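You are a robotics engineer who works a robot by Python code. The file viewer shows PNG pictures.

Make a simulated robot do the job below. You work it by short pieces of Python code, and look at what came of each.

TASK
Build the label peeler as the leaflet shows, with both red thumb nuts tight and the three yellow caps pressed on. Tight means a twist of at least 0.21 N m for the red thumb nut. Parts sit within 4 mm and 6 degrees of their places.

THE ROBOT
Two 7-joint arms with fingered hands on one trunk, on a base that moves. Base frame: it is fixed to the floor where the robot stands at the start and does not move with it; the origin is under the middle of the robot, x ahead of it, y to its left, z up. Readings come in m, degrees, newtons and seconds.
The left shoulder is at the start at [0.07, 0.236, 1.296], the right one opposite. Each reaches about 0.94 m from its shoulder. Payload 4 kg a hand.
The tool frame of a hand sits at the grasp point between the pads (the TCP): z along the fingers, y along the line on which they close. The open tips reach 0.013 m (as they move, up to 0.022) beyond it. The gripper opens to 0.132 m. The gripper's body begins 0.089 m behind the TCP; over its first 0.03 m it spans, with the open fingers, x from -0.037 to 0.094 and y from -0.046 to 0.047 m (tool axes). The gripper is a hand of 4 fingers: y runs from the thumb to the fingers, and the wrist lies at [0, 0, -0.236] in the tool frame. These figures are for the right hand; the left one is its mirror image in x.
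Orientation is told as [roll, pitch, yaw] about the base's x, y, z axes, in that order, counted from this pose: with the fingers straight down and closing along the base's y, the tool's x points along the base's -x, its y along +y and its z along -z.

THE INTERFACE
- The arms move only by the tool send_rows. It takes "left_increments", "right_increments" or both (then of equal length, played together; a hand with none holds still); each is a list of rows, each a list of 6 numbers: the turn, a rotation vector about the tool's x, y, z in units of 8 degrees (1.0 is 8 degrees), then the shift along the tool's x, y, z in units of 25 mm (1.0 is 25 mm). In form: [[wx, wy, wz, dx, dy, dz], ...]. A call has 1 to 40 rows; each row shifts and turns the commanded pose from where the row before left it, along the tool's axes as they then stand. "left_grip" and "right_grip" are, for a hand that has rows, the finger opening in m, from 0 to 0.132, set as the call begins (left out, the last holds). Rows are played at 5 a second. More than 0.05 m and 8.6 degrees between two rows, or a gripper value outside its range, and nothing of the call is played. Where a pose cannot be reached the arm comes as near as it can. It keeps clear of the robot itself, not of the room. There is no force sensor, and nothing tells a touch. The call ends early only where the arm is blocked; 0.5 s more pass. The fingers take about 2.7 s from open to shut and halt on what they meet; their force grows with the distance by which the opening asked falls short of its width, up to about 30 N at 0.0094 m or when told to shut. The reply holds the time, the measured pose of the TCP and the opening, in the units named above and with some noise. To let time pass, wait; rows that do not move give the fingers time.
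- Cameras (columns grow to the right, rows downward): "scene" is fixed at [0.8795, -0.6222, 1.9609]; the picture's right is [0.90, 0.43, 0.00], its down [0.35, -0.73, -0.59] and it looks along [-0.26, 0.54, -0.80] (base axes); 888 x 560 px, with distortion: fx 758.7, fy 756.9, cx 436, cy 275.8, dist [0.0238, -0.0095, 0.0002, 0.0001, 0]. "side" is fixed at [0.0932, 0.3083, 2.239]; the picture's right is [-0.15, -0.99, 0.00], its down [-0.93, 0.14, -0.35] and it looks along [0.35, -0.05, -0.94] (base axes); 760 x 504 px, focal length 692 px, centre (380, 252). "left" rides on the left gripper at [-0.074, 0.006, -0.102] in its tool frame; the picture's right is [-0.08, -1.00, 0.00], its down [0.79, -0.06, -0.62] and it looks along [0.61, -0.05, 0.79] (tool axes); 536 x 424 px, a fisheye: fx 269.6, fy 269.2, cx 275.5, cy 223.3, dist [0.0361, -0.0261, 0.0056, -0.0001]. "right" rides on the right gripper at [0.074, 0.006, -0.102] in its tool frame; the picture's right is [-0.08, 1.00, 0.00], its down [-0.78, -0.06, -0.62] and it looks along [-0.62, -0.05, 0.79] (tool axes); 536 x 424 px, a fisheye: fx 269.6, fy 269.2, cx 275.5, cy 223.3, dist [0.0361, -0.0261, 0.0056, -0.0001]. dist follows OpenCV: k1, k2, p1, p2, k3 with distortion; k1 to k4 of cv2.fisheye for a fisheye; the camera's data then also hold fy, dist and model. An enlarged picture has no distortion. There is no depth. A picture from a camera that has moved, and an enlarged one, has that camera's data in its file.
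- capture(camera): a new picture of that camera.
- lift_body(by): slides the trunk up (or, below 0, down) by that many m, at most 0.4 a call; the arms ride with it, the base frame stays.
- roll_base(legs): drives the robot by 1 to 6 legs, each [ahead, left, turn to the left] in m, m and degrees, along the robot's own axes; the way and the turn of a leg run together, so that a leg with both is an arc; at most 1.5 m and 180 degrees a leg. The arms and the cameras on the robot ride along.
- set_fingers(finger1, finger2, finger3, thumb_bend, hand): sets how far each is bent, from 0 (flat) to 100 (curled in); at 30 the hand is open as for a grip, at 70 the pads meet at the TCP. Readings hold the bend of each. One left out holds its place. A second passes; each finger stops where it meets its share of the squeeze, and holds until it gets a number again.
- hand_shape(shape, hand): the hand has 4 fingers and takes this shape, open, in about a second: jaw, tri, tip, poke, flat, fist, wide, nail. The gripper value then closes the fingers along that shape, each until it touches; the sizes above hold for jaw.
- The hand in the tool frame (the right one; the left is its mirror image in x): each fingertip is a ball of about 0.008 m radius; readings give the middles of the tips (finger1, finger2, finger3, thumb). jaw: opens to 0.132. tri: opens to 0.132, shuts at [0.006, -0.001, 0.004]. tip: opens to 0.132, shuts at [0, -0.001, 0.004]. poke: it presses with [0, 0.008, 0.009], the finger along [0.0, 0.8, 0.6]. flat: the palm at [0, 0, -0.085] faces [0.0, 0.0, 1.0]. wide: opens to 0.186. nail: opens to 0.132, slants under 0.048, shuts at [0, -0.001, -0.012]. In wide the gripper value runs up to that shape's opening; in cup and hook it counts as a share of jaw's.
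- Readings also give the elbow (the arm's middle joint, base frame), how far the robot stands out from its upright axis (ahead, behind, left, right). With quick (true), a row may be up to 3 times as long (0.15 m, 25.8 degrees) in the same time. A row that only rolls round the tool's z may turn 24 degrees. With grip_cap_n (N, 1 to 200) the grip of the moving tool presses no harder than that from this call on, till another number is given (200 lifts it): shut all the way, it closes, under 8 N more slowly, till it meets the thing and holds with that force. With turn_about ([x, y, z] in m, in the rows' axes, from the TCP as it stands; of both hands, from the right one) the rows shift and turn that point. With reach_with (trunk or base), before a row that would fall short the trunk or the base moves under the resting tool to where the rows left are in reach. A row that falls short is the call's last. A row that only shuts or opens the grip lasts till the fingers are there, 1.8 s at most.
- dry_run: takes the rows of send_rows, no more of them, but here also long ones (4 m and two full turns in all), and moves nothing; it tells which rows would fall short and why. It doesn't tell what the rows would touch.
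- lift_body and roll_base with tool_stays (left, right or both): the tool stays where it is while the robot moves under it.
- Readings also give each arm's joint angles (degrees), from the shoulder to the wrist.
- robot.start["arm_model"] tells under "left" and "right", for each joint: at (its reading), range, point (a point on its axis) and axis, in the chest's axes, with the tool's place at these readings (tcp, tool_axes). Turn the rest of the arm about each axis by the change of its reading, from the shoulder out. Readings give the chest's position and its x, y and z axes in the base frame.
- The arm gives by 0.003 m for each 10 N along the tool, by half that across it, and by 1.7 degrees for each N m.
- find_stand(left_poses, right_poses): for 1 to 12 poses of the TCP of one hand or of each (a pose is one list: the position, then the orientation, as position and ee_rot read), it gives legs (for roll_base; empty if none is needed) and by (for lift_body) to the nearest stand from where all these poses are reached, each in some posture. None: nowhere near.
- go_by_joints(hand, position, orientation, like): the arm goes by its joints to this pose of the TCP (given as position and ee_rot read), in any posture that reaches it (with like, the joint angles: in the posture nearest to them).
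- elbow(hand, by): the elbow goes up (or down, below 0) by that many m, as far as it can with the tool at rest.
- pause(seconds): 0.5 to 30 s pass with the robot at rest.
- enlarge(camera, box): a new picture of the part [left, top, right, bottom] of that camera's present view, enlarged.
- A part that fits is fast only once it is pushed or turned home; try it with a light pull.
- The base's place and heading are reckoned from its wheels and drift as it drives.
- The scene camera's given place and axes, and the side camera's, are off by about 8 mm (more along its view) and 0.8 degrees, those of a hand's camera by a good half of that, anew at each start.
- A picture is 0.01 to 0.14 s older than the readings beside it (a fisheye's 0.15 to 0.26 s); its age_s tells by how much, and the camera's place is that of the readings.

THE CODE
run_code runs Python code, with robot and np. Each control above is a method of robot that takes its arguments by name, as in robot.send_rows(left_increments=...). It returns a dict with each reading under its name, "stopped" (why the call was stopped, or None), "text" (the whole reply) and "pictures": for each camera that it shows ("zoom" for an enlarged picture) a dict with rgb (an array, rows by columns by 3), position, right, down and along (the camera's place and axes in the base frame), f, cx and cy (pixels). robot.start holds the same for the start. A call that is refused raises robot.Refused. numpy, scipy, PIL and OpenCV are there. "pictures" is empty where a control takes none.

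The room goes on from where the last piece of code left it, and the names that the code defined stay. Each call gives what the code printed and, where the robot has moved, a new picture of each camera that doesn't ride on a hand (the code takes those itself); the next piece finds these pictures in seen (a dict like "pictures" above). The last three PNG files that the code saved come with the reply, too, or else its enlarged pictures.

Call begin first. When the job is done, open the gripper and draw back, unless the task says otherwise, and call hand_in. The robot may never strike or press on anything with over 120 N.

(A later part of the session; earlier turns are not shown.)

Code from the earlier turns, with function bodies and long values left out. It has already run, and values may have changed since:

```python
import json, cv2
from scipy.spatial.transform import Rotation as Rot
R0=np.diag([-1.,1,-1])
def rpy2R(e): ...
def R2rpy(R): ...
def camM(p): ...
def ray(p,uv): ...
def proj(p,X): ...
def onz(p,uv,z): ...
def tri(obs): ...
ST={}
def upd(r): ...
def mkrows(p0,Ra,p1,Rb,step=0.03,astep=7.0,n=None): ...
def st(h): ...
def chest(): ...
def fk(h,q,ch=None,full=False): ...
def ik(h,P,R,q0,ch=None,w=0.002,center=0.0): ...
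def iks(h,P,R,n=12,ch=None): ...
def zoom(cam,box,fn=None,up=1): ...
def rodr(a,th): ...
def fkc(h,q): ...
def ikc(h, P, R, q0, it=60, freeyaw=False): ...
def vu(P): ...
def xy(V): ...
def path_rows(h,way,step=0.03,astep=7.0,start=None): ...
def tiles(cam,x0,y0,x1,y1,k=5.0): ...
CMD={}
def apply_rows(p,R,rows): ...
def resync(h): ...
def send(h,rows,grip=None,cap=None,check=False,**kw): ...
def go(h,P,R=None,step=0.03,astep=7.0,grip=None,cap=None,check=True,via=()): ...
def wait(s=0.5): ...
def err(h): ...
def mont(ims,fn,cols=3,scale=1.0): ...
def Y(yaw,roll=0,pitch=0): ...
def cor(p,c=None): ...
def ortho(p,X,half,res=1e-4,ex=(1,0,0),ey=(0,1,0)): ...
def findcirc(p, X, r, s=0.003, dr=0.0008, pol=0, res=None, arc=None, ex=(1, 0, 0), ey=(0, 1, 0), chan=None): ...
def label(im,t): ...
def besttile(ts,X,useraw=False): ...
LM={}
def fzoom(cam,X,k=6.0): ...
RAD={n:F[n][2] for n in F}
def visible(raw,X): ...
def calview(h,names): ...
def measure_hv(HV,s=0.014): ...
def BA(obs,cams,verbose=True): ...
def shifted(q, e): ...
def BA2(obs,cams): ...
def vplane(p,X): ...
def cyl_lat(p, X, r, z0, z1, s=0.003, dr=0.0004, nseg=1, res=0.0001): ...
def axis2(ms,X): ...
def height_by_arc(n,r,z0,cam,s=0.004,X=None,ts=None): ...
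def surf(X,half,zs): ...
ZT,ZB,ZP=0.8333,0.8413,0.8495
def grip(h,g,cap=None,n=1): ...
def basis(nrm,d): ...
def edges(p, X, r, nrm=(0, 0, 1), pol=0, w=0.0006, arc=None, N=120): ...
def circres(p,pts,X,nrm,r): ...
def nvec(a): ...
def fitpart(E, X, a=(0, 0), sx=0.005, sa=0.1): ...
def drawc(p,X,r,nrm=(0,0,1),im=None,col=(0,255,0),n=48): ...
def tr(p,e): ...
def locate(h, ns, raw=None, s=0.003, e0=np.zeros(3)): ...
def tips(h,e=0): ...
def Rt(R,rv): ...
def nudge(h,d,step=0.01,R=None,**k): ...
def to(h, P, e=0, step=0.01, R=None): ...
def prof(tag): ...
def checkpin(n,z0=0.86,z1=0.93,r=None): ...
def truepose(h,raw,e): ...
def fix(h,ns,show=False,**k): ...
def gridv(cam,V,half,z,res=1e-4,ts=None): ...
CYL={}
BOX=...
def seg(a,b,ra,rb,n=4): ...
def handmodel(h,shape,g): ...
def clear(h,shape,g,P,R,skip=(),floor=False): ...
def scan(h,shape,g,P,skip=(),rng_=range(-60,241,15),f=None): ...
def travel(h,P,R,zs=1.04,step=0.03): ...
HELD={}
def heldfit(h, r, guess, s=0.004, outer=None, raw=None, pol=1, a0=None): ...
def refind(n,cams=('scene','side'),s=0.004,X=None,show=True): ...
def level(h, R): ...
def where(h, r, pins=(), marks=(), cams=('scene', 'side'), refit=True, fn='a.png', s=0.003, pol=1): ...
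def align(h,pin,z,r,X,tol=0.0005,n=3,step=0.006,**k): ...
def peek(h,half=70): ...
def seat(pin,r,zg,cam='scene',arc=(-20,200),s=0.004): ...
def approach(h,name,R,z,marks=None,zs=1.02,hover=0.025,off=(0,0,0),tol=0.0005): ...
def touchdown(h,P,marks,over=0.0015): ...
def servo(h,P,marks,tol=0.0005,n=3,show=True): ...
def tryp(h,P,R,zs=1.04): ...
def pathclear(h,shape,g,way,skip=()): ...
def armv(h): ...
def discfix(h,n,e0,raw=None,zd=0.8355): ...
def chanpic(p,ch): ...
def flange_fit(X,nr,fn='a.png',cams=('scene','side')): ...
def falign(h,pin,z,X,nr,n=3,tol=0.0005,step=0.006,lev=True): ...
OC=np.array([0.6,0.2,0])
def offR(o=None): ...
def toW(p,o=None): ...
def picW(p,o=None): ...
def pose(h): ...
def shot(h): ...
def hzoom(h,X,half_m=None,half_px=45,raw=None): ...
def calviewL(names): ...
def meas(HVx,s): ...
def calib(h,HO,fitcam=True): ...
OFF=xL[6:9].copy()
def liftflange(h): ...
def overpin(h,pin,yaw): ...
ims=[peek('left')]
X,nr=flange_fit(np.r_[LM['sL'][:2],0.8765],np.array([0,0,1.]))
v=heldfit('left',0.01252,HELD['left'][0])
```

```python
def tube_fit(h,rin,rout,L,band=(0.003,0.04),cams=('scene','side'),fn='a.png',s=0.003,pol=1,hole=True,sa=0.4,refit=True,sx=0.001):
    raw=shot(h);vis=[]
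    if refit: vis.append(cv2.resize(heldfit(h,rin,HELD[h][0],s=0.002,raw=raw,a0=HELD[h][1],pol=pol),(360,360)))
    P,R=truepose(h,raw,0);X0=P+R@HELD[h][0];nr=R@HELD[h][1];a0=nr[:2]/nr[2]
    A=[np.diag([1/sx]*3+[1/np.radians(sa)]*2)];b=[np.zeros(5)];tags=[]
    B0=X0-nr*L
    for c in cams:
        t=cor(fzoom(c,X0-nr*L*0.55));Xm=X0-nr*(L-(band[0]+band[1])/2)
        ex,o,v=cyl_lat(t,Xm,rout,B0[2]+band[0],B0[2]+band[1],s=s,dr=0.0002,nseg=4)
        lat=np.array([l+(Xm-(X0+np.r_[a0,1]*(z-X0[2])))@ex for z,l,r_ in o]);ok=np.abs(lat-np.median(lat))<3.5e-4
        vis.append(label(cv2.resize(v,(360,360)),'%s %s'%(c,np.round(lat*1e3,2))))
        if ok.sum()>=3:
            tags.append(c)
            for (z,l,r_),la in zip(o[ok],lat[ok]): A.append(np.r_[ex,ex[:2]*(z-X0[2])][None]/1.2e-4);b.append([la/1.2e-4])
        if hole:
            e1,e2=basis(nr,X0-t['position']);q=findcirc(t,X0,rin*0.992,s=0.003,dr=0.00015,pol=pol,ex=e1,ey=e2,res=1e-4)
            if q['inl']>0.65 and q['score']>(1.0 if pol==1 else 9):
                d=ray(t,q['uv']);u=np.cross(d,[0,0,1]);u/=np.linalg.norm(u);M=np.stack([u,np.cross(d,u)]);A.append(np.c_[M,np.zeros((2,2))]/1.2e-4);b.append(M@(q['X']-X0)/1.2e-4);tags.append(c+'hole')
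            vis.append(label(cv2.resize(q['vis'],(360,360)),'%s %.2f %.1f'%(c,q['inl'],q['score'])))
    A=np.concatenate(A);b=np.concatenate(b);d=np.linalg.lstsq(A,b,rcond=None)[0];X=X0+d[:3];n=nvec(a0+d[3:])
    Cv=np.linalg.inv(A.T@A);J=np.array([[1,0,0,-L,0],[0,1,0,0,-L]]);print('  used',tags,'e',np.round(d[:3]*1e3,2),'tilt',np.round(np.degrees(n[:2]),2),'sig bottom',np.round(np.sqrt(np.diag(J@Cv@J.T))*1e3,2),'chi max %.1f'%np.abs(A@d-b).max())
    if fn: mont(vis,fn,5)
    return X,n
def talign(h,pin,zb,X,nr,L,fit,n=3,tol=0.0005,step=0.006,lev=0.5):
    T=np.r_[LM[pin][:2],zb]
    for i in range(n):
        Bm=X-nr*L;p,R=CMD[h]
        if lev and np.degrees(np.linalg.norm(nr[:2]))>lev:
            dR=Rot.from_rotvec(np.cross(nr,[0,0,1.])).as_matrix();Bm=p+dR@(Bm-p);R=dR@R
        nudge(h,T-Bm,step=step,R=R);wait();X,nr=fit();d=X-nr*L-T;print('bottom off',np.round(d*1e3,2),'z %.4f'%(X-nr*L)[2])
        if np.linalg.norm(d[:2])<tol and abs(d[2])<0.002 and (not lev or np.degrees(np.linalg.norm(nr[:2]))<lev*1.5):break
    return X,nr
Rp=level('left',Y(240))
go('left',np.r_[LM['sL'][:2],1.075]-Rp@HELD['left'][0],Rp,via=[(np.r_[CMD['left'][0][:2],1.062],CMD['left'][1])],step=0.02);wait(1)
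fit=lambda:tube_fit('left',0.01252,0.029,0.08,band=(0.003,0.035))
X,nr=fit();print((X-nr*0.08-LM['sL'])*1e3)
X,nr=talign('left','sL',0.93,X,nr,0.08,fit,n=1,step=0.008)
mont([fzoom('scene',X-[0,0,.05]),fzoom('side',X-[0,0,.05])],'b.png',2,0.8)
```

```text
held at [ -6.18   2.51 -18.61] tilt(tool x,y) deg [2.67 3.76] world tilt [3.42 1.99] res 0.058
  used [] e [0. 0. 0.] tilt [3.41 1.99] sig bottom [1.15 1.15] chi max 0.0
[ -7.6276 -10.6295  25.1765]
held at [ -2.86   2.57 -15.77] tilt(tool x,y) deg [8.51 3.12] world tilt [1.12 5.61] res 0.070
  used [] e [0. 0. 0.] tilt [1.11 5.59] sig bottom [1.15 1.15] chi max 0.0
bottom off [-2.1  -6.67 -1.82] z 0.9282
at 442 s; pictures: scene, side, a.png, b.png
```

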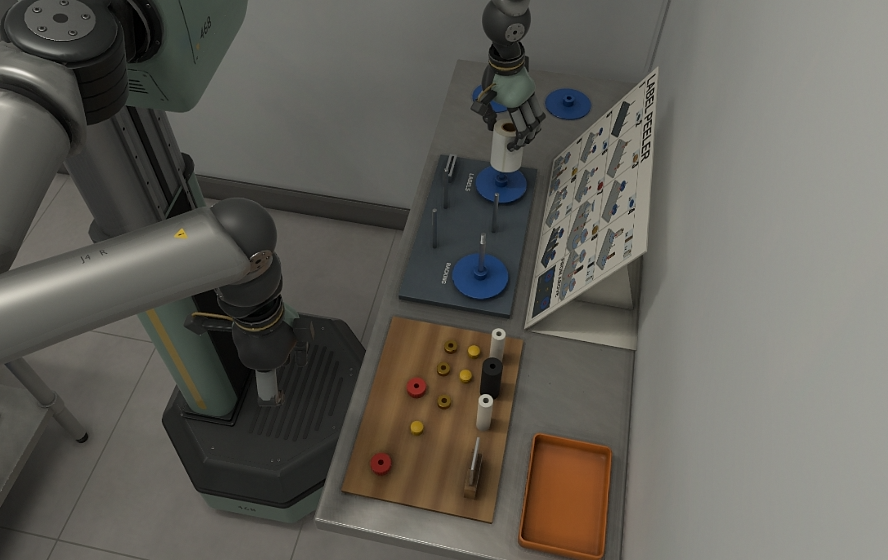

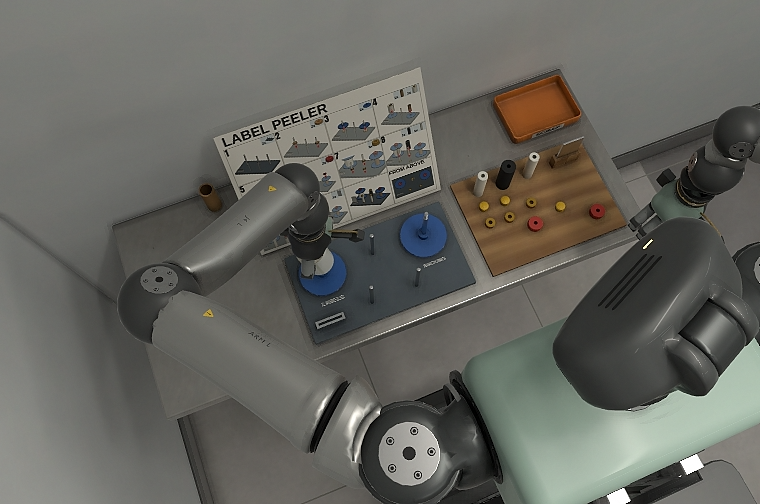

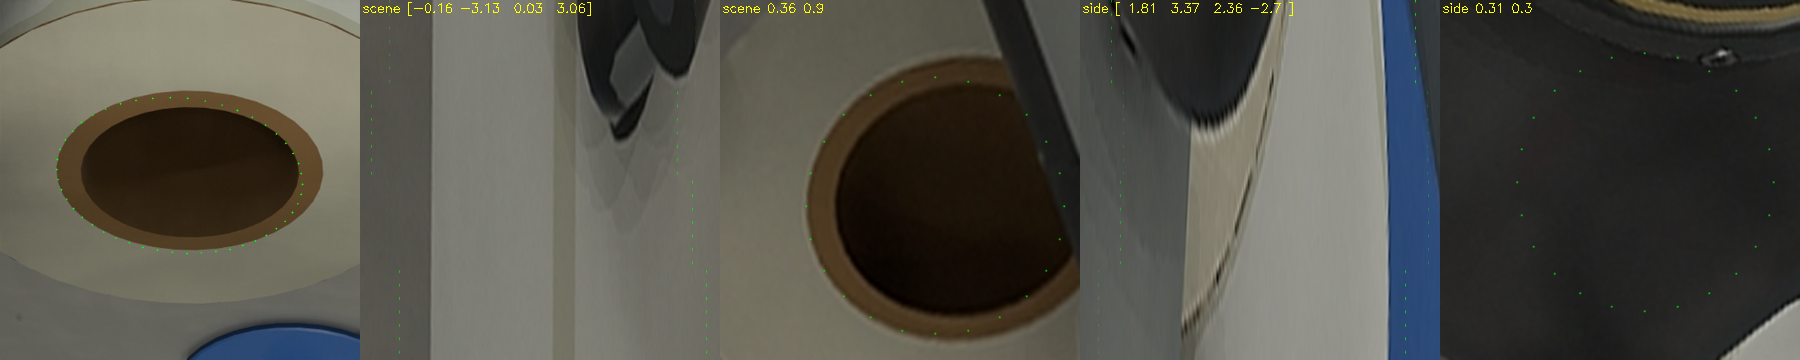

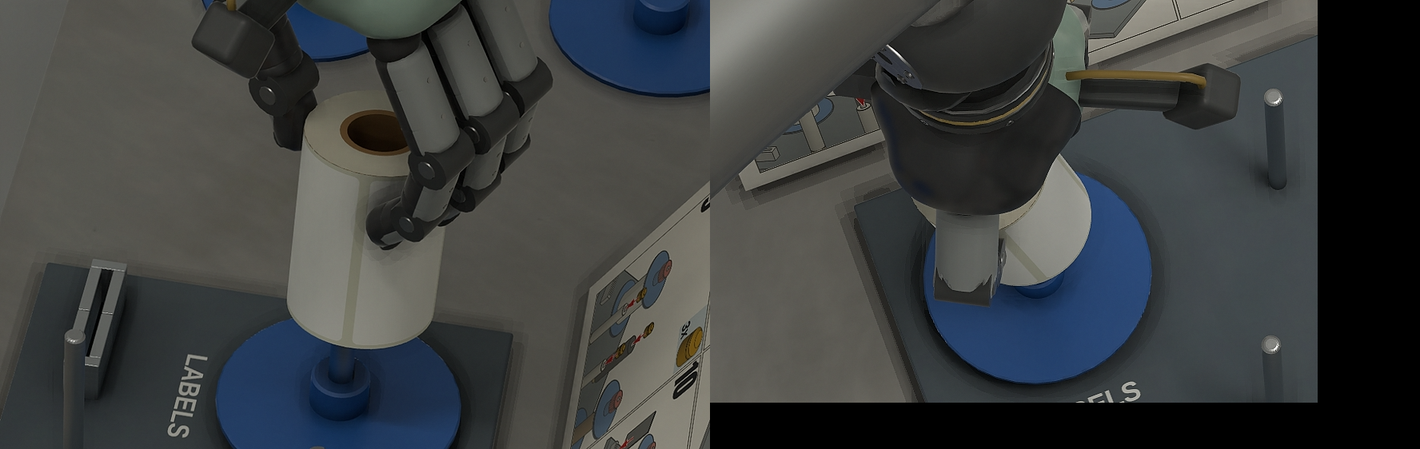

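```python
def heldfit(h,r,guess,s=0.004,outer=None,raw=None,pol=1,a0=None,strict=True):
    raw=raw or shot(h);P,R=truepose(h,raw,0);Xg=P+R@np.array(guess)
    z=cor(hzoom(h,Xg,half_px=max(45,r/0.11*270*1.6),raw=raw))
    nr0=np.array([0,0,1.]) if a0 is None else R@a0;best=None
    for k,(dt,ss,dr) in enumerate([(0,s,0.0004),(0,s*2,r*0.1),(6,s*2,r*0.1),(-6,s*2,r*0.1),(12,s*2,r*0.1),(-12,s*2,r*0.1)]):
        nr=Rot.from_rotvec(R[:,1]*np.radians(dt)).apply(nr0);ex,ey=basis(nr,Xg-z['position'])
        o=findcirc(z,Xg,r,s=ss,dr=dr,pol=pol,ex=ex,ey=ey);X=z['position']+(o['X']-z['position'])*r/o['r'];a=nr[:2]/nr[2]
        for w in(r*0.1,0.0005,0.0004):
            pts=edges(z,X,r,nvec(a),pol=pol,w=w)
            if len(pts)<20: m=9;break
            X,a,m=fitpart([(z,pts,r,0)],X,a)
        if m<9: m=m+(0.05 if len(pts)<60 else 0)
        if best is None or m<best[0]:best=(m,X,a)
        if m<0.012:break
    m,X,a=best;vis=drawc(z,X,r,nvec(a))
    print('held at',np.round(R.T@(X-P)*1e3,2),'tilt(tool x,y) deg',np.round(np.degrees((R.T@nvec(a))[:2]),2),'world tilt',np.round(np.degrees(a),2),'res %.3f'%m)
    if m>0.02 and strict: mont([vis],'fail.png');raise RuntimeError('bad held fit')
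    HELD[h]=(R.T@(X-P),R.T@nvec(a));return vis
v=heldfit('left',0.01545,(1e-3,0.003,-0.013),a0=np.array([0.2,0,-1])/1.02,strict=False)
print(err('left'),ST['left_fingertips'],checkpin('pM'),checkpin('pR'))
P,R=truepose('left',shot('left'),0);X=P+R@HELD['left'][0];nr=R@HELD['left'][1]
print('top off',(X-LM['sL'])*1e3,'bottom off',(X-nr*0.08-LM['sL'])*1e3)
mont([v,peek('left',120)],'a.png')
```

```text
held at [ 7.1   0.92 -4.31] tilt(tool x,y) deg [10.79 -0.72] world tilt [-1.88  9.03] res 0.023
(array([-0.7117, -3.6936,  3.0574]), array([ 0.007 , -0.158 , -0.2516])) [[-0.023, 0.0266, 0.0041], [0.0004, 0.0348, 0.0049], [0.0232, 0.0297, 0.0052], [0.0003, -0.0344, 0.0038]] [array([0.05, 0.  , 0.  ]), array([0.05, 0.05, 0.05])] [array([0.2 , 0.1 , 0.05]), array([0.05, 0.05, 0.  ])]
top off [ 1.697  11.4528 19.2565] bottom off [  4.2895  -0.9978 -59.7262]
at 442 s; pictures: a.png
```

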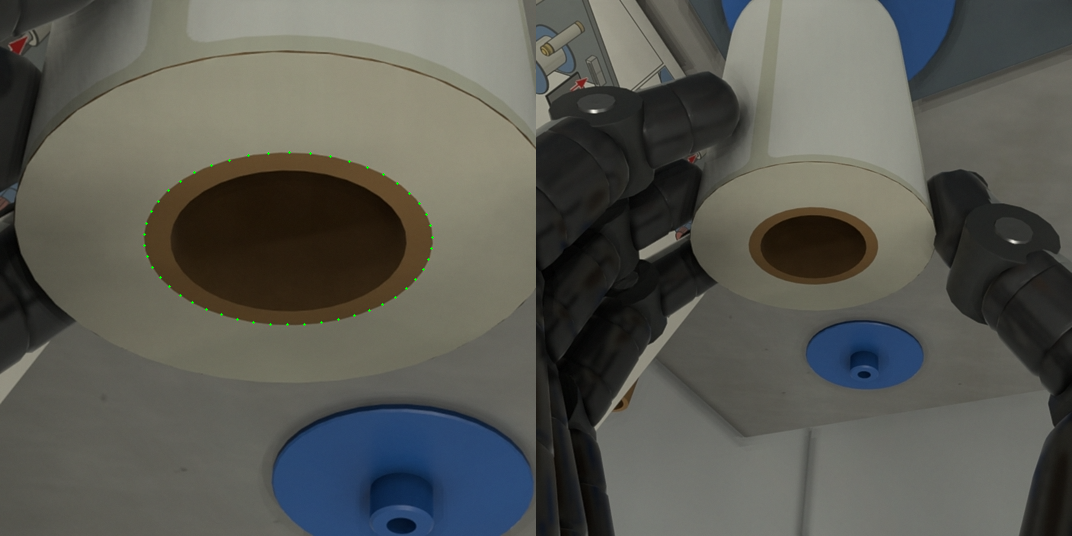

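```python
v0=heldfit('left',0.01252,HELD['left'][0],a0=HELD['left'][1],strict=False)
P,R=truepose('left',shot('left'),0);X=P+R@HELD['left'][0];print((X-LM['sL'])*1e3)
Rn=Y(240);go('left',np.r_[LM['sL'][:2],X[2]]-Rn@np.array([0.004,0.001,HELD['left'][0][2]]),Rn,step=0.002,astep=1,check=False);wait(1)
v=heldfit('left',0.01252,HELD['left'][0],a0=HELD['left'][1],strict=False)
P,R=truepose('left',shot('left'),0);X=P+R@HELD['left'][0];nr=R@HELD['left'][1]
print('top off',(X-LM['sL'])*1e3,'bottom off',(X-nr*0.08-LM['sL'])*1e3,ST['left_fingertips'])
mont([v0,v,peek('left',120)],'a.png');mont([fzoom('scene',X-[0,0,.05]),fzoom('side',X-[0,0,.05])],'b.png',2,0.8)
```

```text
held at [ 6.12  0.95 -5.29] tilt(tool x,y) deg [10.79 -0.71] world tilt [-1.86  9.02] res 0.004
[ 1.3648 10.4728 20.1865]
held at [ 4.95  1.21 -5.08] tilt(tool x,y) deg [2.1  0.52] world tilt [0.87 1.84] res 0.004
top off [-0.2822 -0.351  20.8874] bottom off [ -1.4894  -2.9163 -59.0624] [[-0.023, 0.0266, 0.0041], [-0.0001, 0.0352, 0.0063], [0.0235, 0.0296, 0.0035], [0.0003, -0.0344, 0.0038]]
at 445 s; pictures: scene, side, a.png, b.png
```

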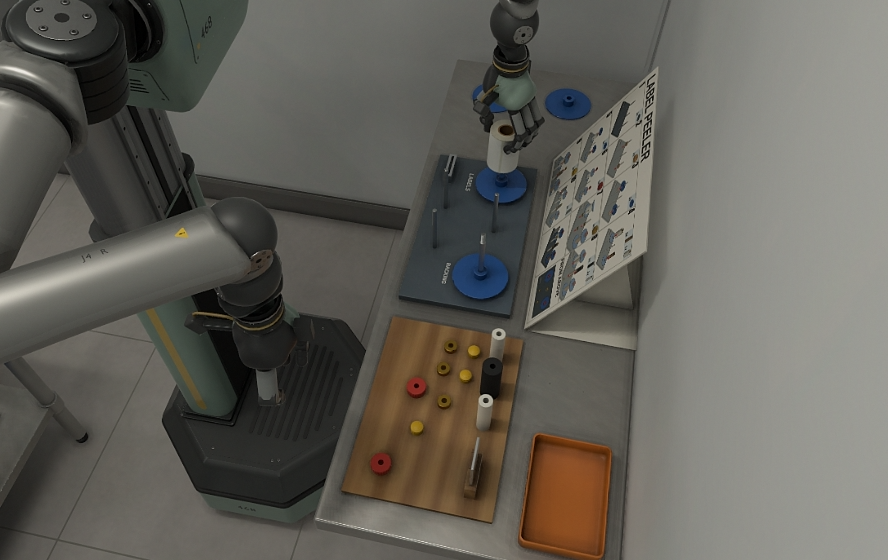

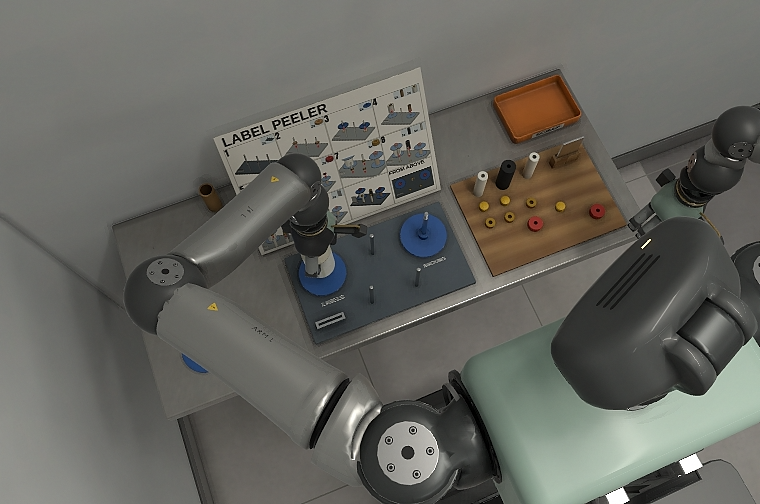

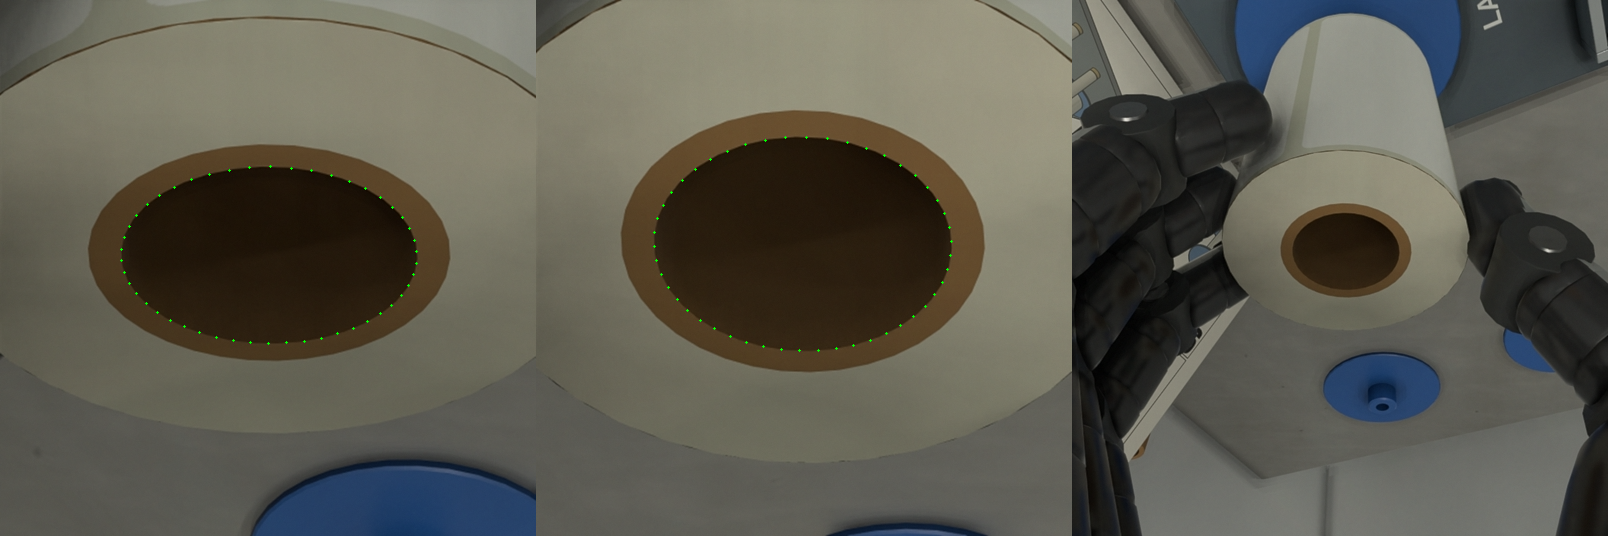

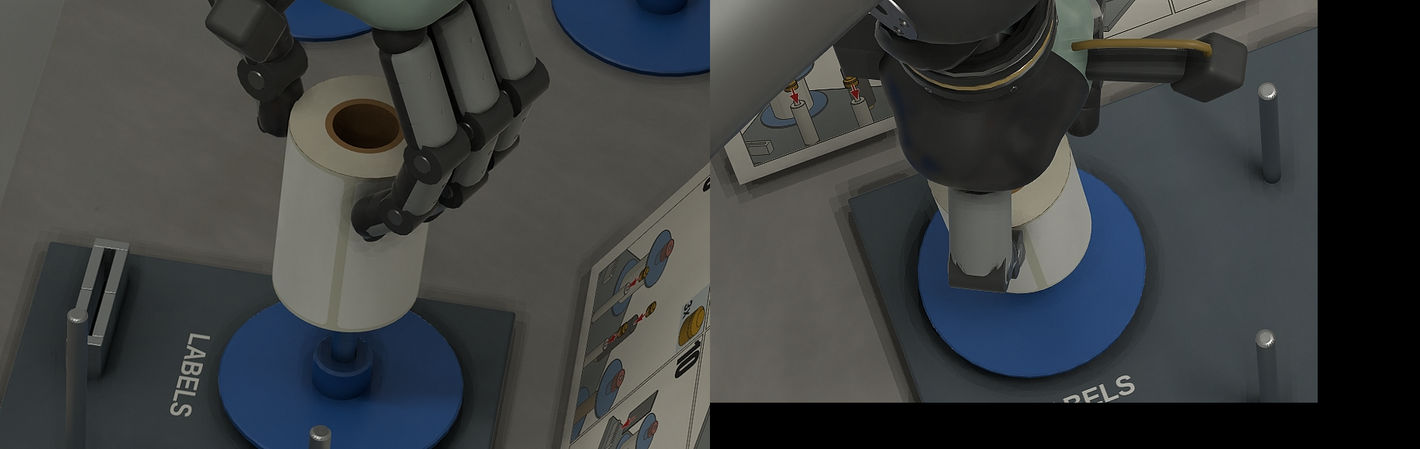

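```python
fit=lambda:tube_fit('left',0.01252,0.029,0.08,band=(0.002,0.025))
X,nr=fit()
X,nr=talign('left','sL',0.882,X,nr,0.08,fit,n=3,step=0.004)
mont([fzoom('scene',X-[0,0,.05]),fzoom('side',X-[0,0,.05])],'b.png',2,0.8)
```

```text
held at [ 4.89  1.2  -5.18] tilt(tool x,y) deg [2.1  0.52] world tilt [0.86 1.84] res 0.003
  used ['scene', 'scenehole', 'side'] e [-0.01  1.61 -0.39] tilt [1.02 1.46] sig bottom [0.08 0.11] chi max 1.6
held at [ 4.9   1.2  -5.14] tilt(tool x,y) deg [2.05 0.51] world tilt [0.09 0.74] res 0.002
  used ['scene', 'scenehole', 'side'] e [ 0.63  1.04 -0.88] tilt [0.02 0.55] sig bottom [0.08 0.09] chi max 1.0
bottom off [ 0.66 -1.18  0.16] z 0.8822
held at [ 5.09  1.53 -5.26] tilt(tool x,y) deg [3.  0.8] world tilt [0.42 0.89] res 0.002
  used ['scene', 'scenehole', 'side'] e [ 0.81  2.47 -0.79] tilt [0.48 0.57] sig bottom [0.08 0.09] chi max 2.5
bottom off [-0.92 -0.61  0.39] z 0.8824
held at [ 5.17  1.55 -5.15] tilt(tool x,y) deg [3.03 0.81] world tilt [0.26 0.26] res 0.021
Traceback (most recent call last):
  File "code64", line 31, in talign
    nudge(h,T-Bm,step=step,R=R);wait();X,nr=fit();d=X-nr*L-T;print('bottom off',np.round(d*1e3,2),'z %.4f'%(X-nr*L)[2])
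                                            ~~~^^
  File "code67", line 2, in <lambda>
    fit=lambda:tube_fit('left',0.01252,0.029,0.08,band=(0.002,0.025))
               ~~~~~~~~^^^^^^^^^^^^^^^^^^^^^^^^^^^^^^^^^^^^^^^^^^^^^^
  File "code64", line 4, in tube_fit
    if refit: vis.append(cv2.resize(heldfit(h,rin,HELD[h][0],s=0.002,raw=raw,a0=HELD[h][1],pol=pol),(360,360)))
                                    ~~~~~~~^^^^^^^^^^^^^^^^^^^^^^^^^^^^^^^^^^^^^^^^^^^^^^^^^^^^^^^^
  File "code65", line 18, in heldfit
    if m>0.02 and strict: mont([vis],'fail.png');raise RuntimeError('bad held fit')
                                                 ^^^^^^^^^^^^^^^^^^^^^^^^^^^^^^^^^^
RuntimeError: bad held fit
at 450 s; pictures: scene, side, a.png, fail.png
```

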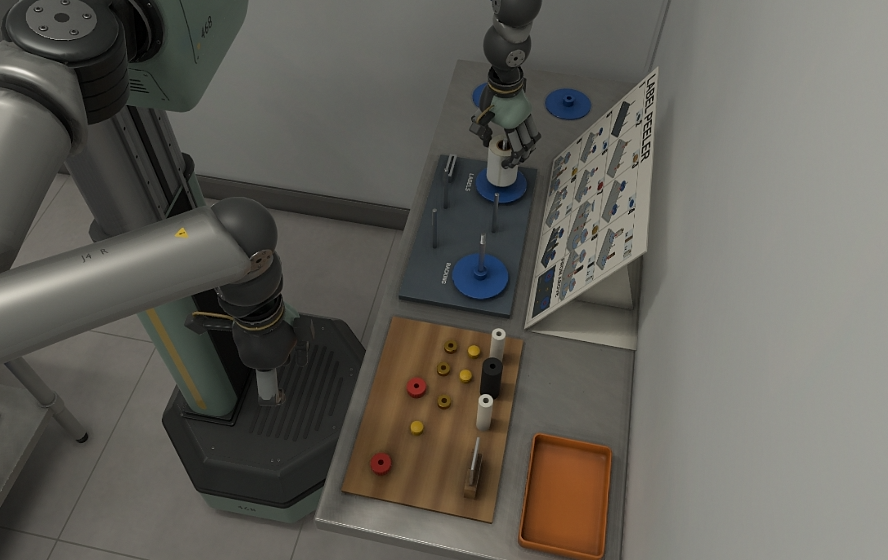

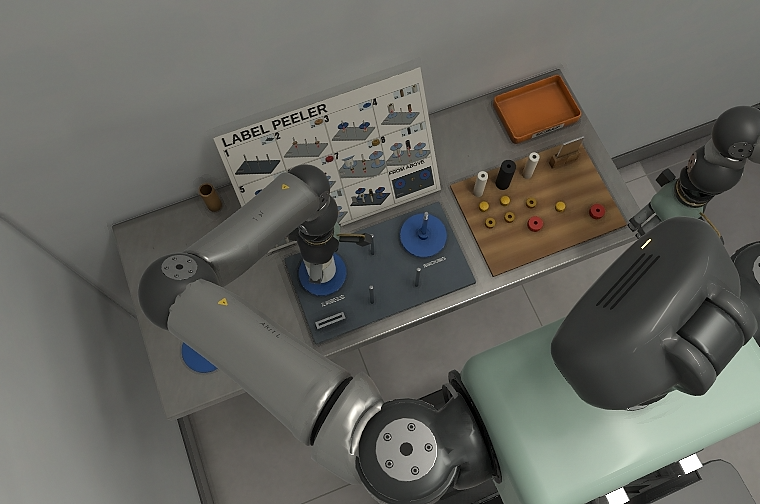

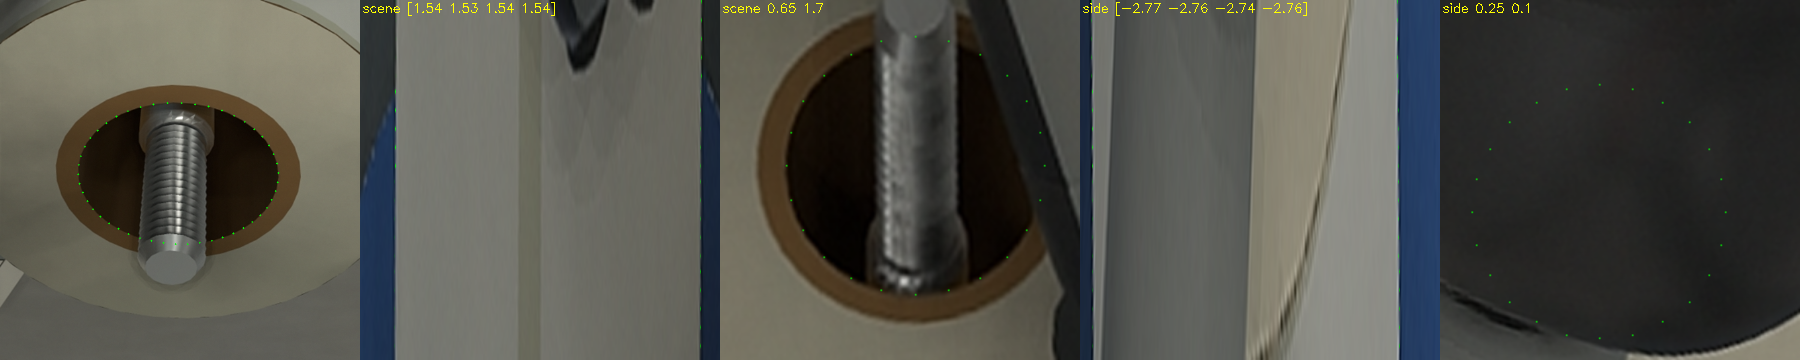

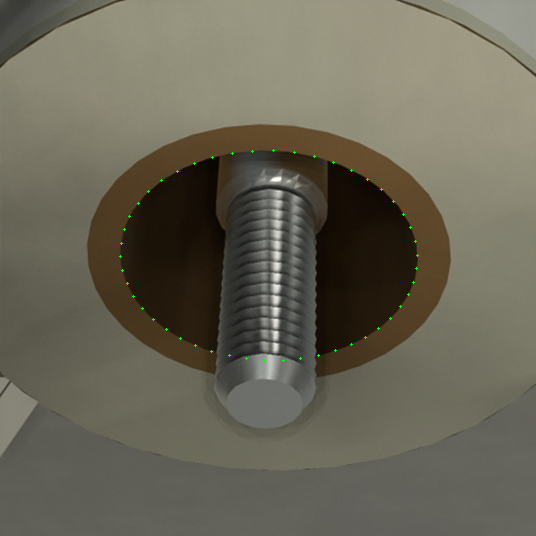

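```python
def fit():
    heldfit('left',0.01252,HELD['left'][0],s=0.002,a0=HELD['left'][1],strict=False)
    return tube_fit('left',0.01252,0.029,0.08,band=(0.002,0.025),refit=False,s=0.004)
X,nr=fit();d=X-nr*0.08-np.r_[LM['sL'][:2],0];print(d)
if np.linalg.norm(d[:2])>0.0006: X,nr=talign('left','sL',0.879,X,nr,0.08,fit,n=2,step=0.004,lev=0)
X,nr=talign('left','sL',0.871,X,nr,0.08,fit,n=1,step=0.002,lev=0)
mont([fzoom('scene',X-[0,0,.05]),fzoom('side',X-[0,0,.05])],'b.png',2,0.8)
```

```text
held at [ 5.16  1.55 -5.17] tilt(tool x,y) deg [3.06 0.79] world tilt [0.25 0.29] res 0.004
  used ['scene', 'scenehole', 'side'] e [ 1.1   0.45 -0.43] tilt [0.2  0.25] sig bottom [0.08 0.09] chi max 1.1
[-0.0003 -0.0005  0.882 ]
held at [ 5.15  1.5  -5.27] tilt(tool x,y) deg [3.39 0.69] world tilt [0.27 0.61] res 0.001
  used ['scene', 'scenehole', 'side'] e [-0.46  0.82 -0.42] tilt [0.25 0.48] sig bottom [0.08 0.09] chi max 0.8
bottom off [1.21 0.14 0.38] z 0.8714
at 452 s; pictures: scene, side, a.png, b.png
```

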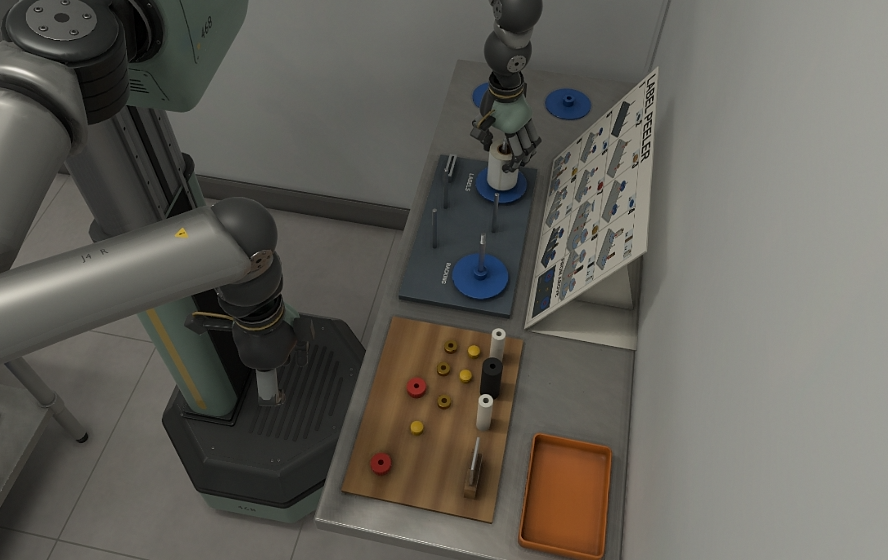

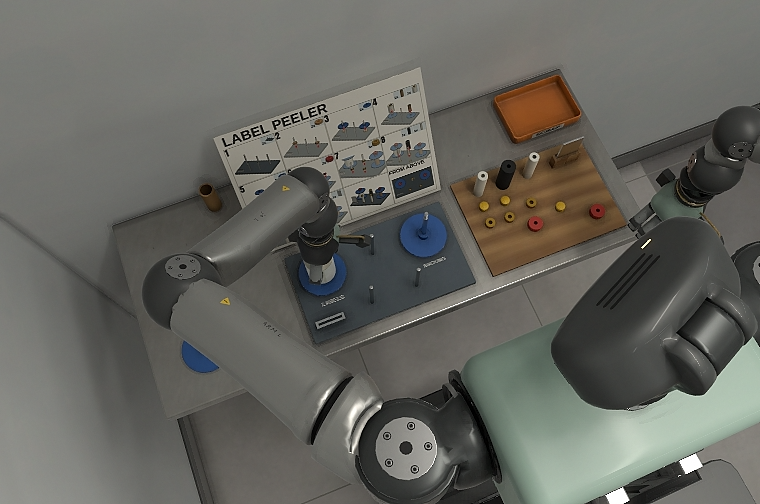

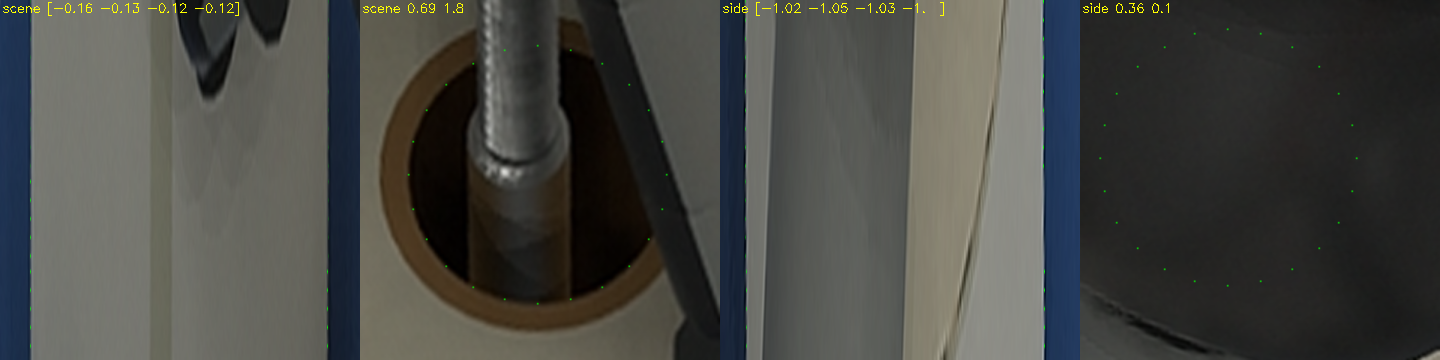

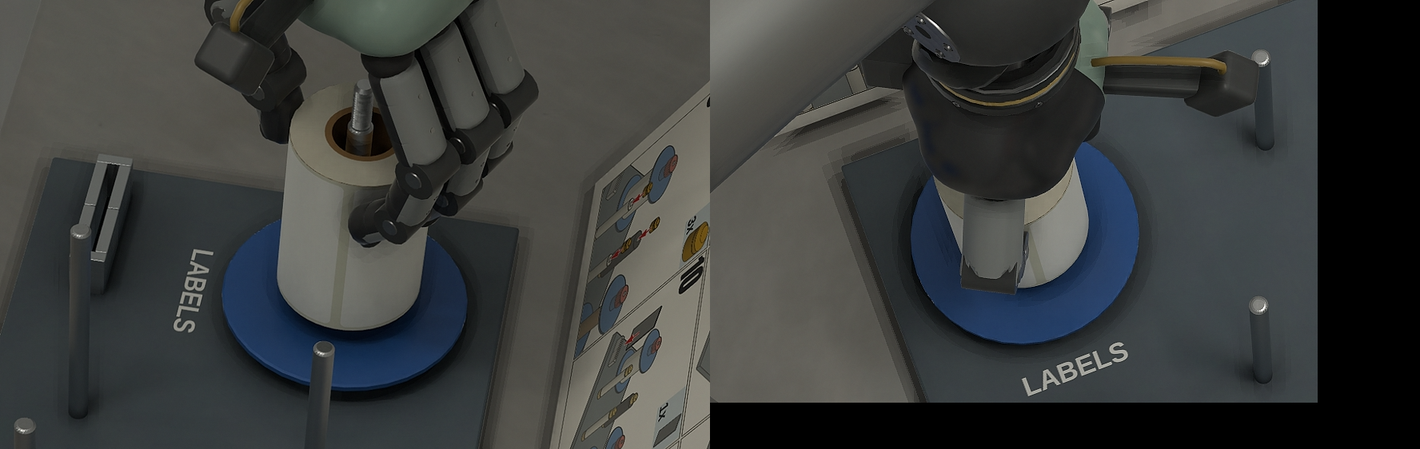

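```python
nudge('left',[-0.0006,0,-0.0108],step=0.002);wait();grip('left',0.078);wait()
nudge('left',[0,0,0.1],step=0.02);go('left',xy((0.62,0.43,1.03)),Y(200))
def topfit(pin,r,z,pol=1,cams=('scene','side'),s=0.003,X=None):
    X=np.r_[LM[pin][:2],z] if X is None else X;ob=[];vis=[]
    for c in cams:
        t=cor(fzoom(c,X));o=findcirc(t,X,r,s=s,dr=0.0003,pol=pol,res=1e-4);ob.append((t,o['uv']));vis.append(label(o['vis'],'%s %.2f'%(c,o['inl'])))
    Xt,e=tri(ob);print(pin,'off axis',np.round((Xt-LM[pin])[:2]*1e3,2),'z %.4f'%Xt[2],e);return Xt,vis
Xt,vis=topfit('sL',0.0154,0.9406);mont(vis,'a.png')
CYL['roll']=(LM['sL'][:2].copy(),.029,ZP,0.9406)
raw=shot('left');mont([raw,fzoom('side',LM['core']-[0,0,.04])],'b.png')
```

```text
sL off axis [ 0.12 -0.34] z 0.9411 [np.float64(0.0), np.float64(0.0)]
at 460 s; pictures: scene, side, a.png, b.png
```

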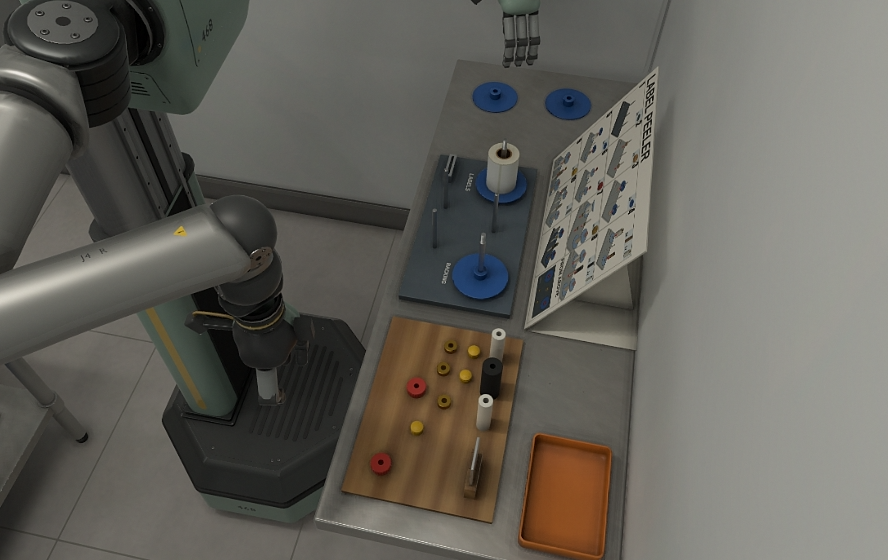

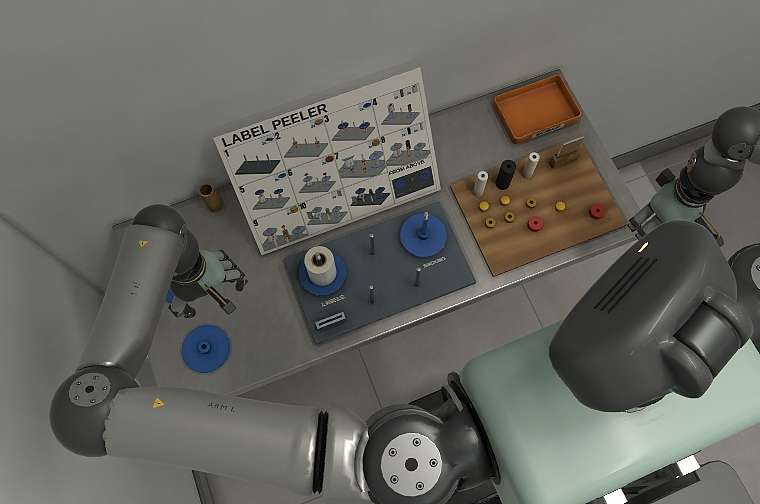

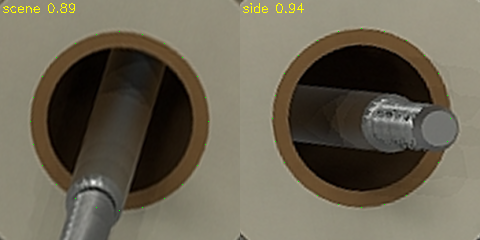

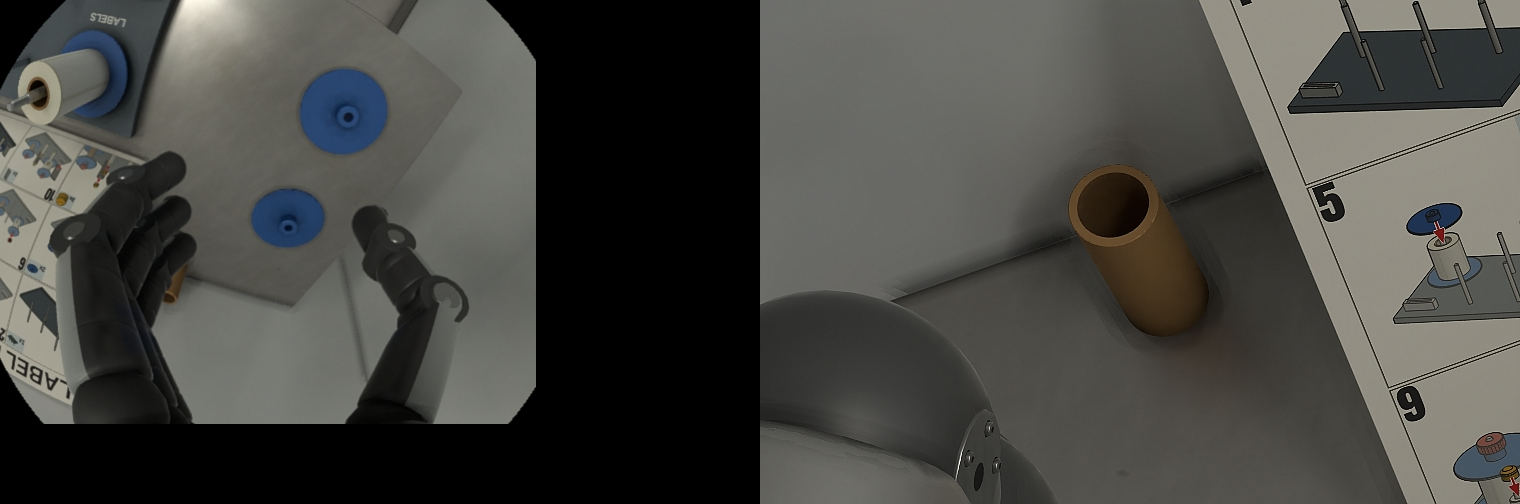

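```python
z=cor(fzoom('side',LM['core']-[0,0,.04]));print([vu(onz(z,uv,ZT)) for uv in[(140,298),(300,240),(500,171)]])
ex,o,v=cyl_lat(z,LM['core'],0.0155,0.84,0.89,nseg=3);print(o)
ex,d=vplane(z,LM['core']);o=findcirc(z,np.r_[LM['core'][:2],ZT],0.0155,s=0.003,dr=0,arc=(20,160),ex=ex,ey=-d);print('foot',o['X']-LM['core'],o['inl'])
BOX['wall']=((0.918,-2,0),(1.2,2,3))
def lean(az,tau,up):
    # fingers point along heading az (table frame), tau from straight down
    return Rot.from_euler('z',13+az,degrees=True).as_matrix()@Rot.from_euler('y',-tau,degrees=True).as_matrix()@(R0 if up else Rot.from_euler('z',180,degrees=True).as_matrix()@R0)
def marg(h,P,R,q0=None):
    c,C=chest();q0=ST[h+'_joint angles'] if q0 is None else q0;best=(-9,None)
    Pb=OC+offR().T@(P-OC-[OFF[0],OFF[1],0]);Rb=offR().T@R
    for j7 in(q0[6],-110,110):
        q,e,m=ikc(h,C.T@(Pb-c),C.T@Rb,list(q0[:6])+[j7],it=45)
        if e<0.002 and m>best[0]:best=(m,q)
    return best
for up in(True,False):
  for tau in(35,50,65):
    for az in(0,-15,-30):
        R=lean(az,tau,up);P=np.r_[LM['core'][:2],0.893];m,q=marg('left',P,R)
        print(up,tau,az,clear('left','jaw',.046,P,R,['core'],floor=True),round(m),None if q is None else np.round(q))
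```

```text
[array([0.9242, 0.4744, 0.8333]), array([0.9235, 0.4126, 0.8333]), array([0.9212, 0.3349, 0.8333])]
[[0.8817 0.0001 0.0159]
 [0.8649 0.     0.0159]
 [0.8482 0.     0.0159]]
foot [-0.0005 -0.0003 -0.08  ] 0.8833333333333333
True 35 0 [(np.float64(-12.0), 'leaflet'), (np.float64(2.1), 'wall')] 21 [  72.   32. -123.   46.  -16.   -1. -151.]
True 35 -15 [(np.float64(-6.7), 'leaflet'), (np.float64(-5.1), 'wall')] 29 [ 53.  30. -56.  31. -37.  -6. 142.]
True 35 -30 [(np.float64(-9.0), 'wall'), (np.float64(4.9), 'leaflet')] 10 [  67.   26. -137.   23.    3.   32. -161.]
True 50 0 [(np.float64(-12.0), 'leaflet'), (np.float64(5.1), 'wall')] 22 [ 36.  35. -49.  53. -11. -17. 150.]
True 50 -15 [(np.float64(-4.4), 'leaflet'), (np.float64(-2.2), 'wall')] 36 [ 39.  35. -44.  43. -23.  -1. 136.]
True 50 -30 [(np.float64(-7.7), 'wall'), (np.float64(8.9), 'leaflet')] 19 [ 54.  30. -79.  21. -18.  30. 147.]
True 65 0 [(np.float64(-12.0), 'leaflet'), (np.float64(9.4), 'wall')] 32 [ 28.  31. -42.  50.   6.  -4. 140.]
True 65 -15 [(np.float64(-2.7), 'leaflet'), (np.float64(2.0), 'wall')] 37 [ 32.  31. -37.  39. -11.  14. 128.]
True 65 -30 [(np.float64(-4.0), 'wall'), (np.float64(9.5), 'leaflet')] -9 None
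False 35 0 [(np.float64(-10.5), 'leaflet'), (np.float64(2.1), 'wall')] 42 [ 64.  35. -98.  44. -24.  -6.  11.]
False 35 -15 [(np.float64(-10.1), 'leaflet'), (np.float64(10.8), 'wall')] 36 [  65.   34. -103.   38.  -21.    9.   -1.]
False 35 -30 [(np.float64(-7.3), 'leaflet'), (np.float64(4.7), 'wall')] 19 [  65.   27. -120.   21.  -11.   32.    0.]
False 50 0 [(np.float64(-10.5), 'leaflet'), (np.float64(5.1), 'wall')] 52 [ 55.  40. -94.  54.  -2. -14.   3.]
False 50 -15 [(np.float64(-7.3), 'leaflet'), (np.float64(11.5), 'wall')] 44 [ 57.  40. -99.  46.  -0.   6.  -2.]
False 50 -30 [(np.float64(-4.3), 'leaflet'), (np.float64(4.0), 'wall')] 24 [  57.   33. -105.   26.    2.   30.   -7.]
False 65 0 [(np.float64(-10.5), 'leaflet'), (np.float64(9.4), 'wall')] 47 [ 40.  37. -78.  49.  18.  -8. -13.]
False 65 -15 [(np.float64(-5.6), 'leaflet'), (np.float64(11.0), 'wall')] 37 [ 39.  36. -69.  39.   8.  15. -24.]
False 65 -30 [(np.float64(-1.0), 'leaflet'), (np.float64(3.5), 'wall')] -9 None
at 460 s; pictures: 1063_zoom.png
```

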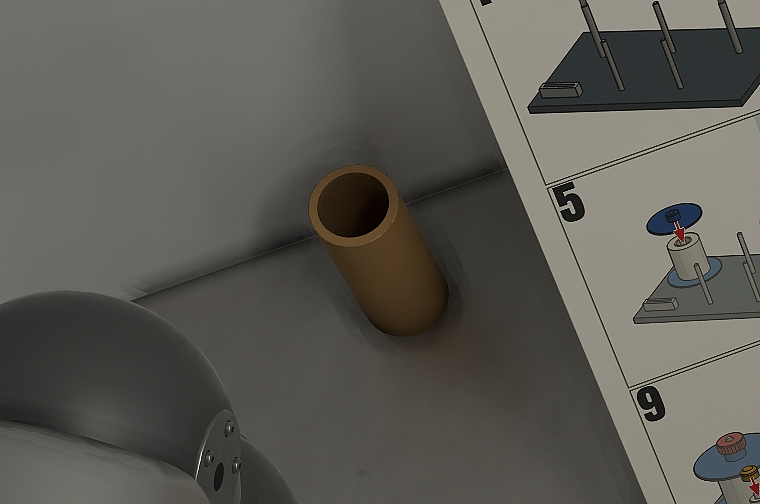

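```python
R=lean(-15,58,True);P=np.r_[LM['core'][:2],0.895]-R[:,2]*0.13
for az in(0,-30,-60):
    for z in(1.06,0.92):
        Rb=lean(az,58,True);m,q=marg('left',np.r_[LM['sB'][:2],z],Rb);print(az,z,round(m),None if q is None else np.round(q),clear('left','jaw',.046,np.r_[LM['sB'][:2],z],Rb,['sB']))
way=[(xy((0.64,0.44,1.03)),Y(280)),(xy((0.68,0.44,1.02)),lean(-15,25,True)),(P,R)]
print(pathclear('left','jaw',.046,way))
grip('left',0.046);go('left',P,R,via=way[:-1]);wait();st('left')
raw=shot('left');mont([raw,hzoom('left',LM['core']-[0,0,.04],half_px=130)],'a.png',2,1.5)
```

```text
0 1.06 7 [  77.    8. -135.  114.   61.  -99.  165.] [(np.float64(106.5), 'pR'), (np.float64(107.7), 'pM')]
0 0.92 22 [  65.    4. -125.   93.  -45.  -84. -100.] [(np.float64(8.7), 'pR'), (np.float64(20.8), 'hubB')]
-30 1.06 21 [ 45.  41. -93. 123.  20. -56. 144.] [(np.float64(102.0), 'pM'), (np.float64(120.9), 'pR')]
-30 0.92 43 [ 21.  33. -79. 101.  25. -35. 128.] [(np.float64(-12.2), 'pR'), (np.float64(20.8), 'hubB')]
-60 1.06 19 [ 52.  50. -85. 116. -14. -18. 153.] [(np.float64(107.8), 'pM'), (np.float64(123.7), 'pL')]
-60 0.92 39 [ 31.  40. -75.  96.  -9.  -8. 133.] [(np.float64(3.7), 'pR'), (np.float64(15.0), 'pM')]
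(np.float64(38.7), 'leaflet')
left t 468.1 pos [0.6577, 0.5845, 0.9648] rot [-0.3, -58.1, -0.9] gap 0.0459 j [6.5, 52.5, -23.2, 84.1, -15.9, -6.1, 141.8] stopped None
at 468 s; pictures: scene, side, a.png
```

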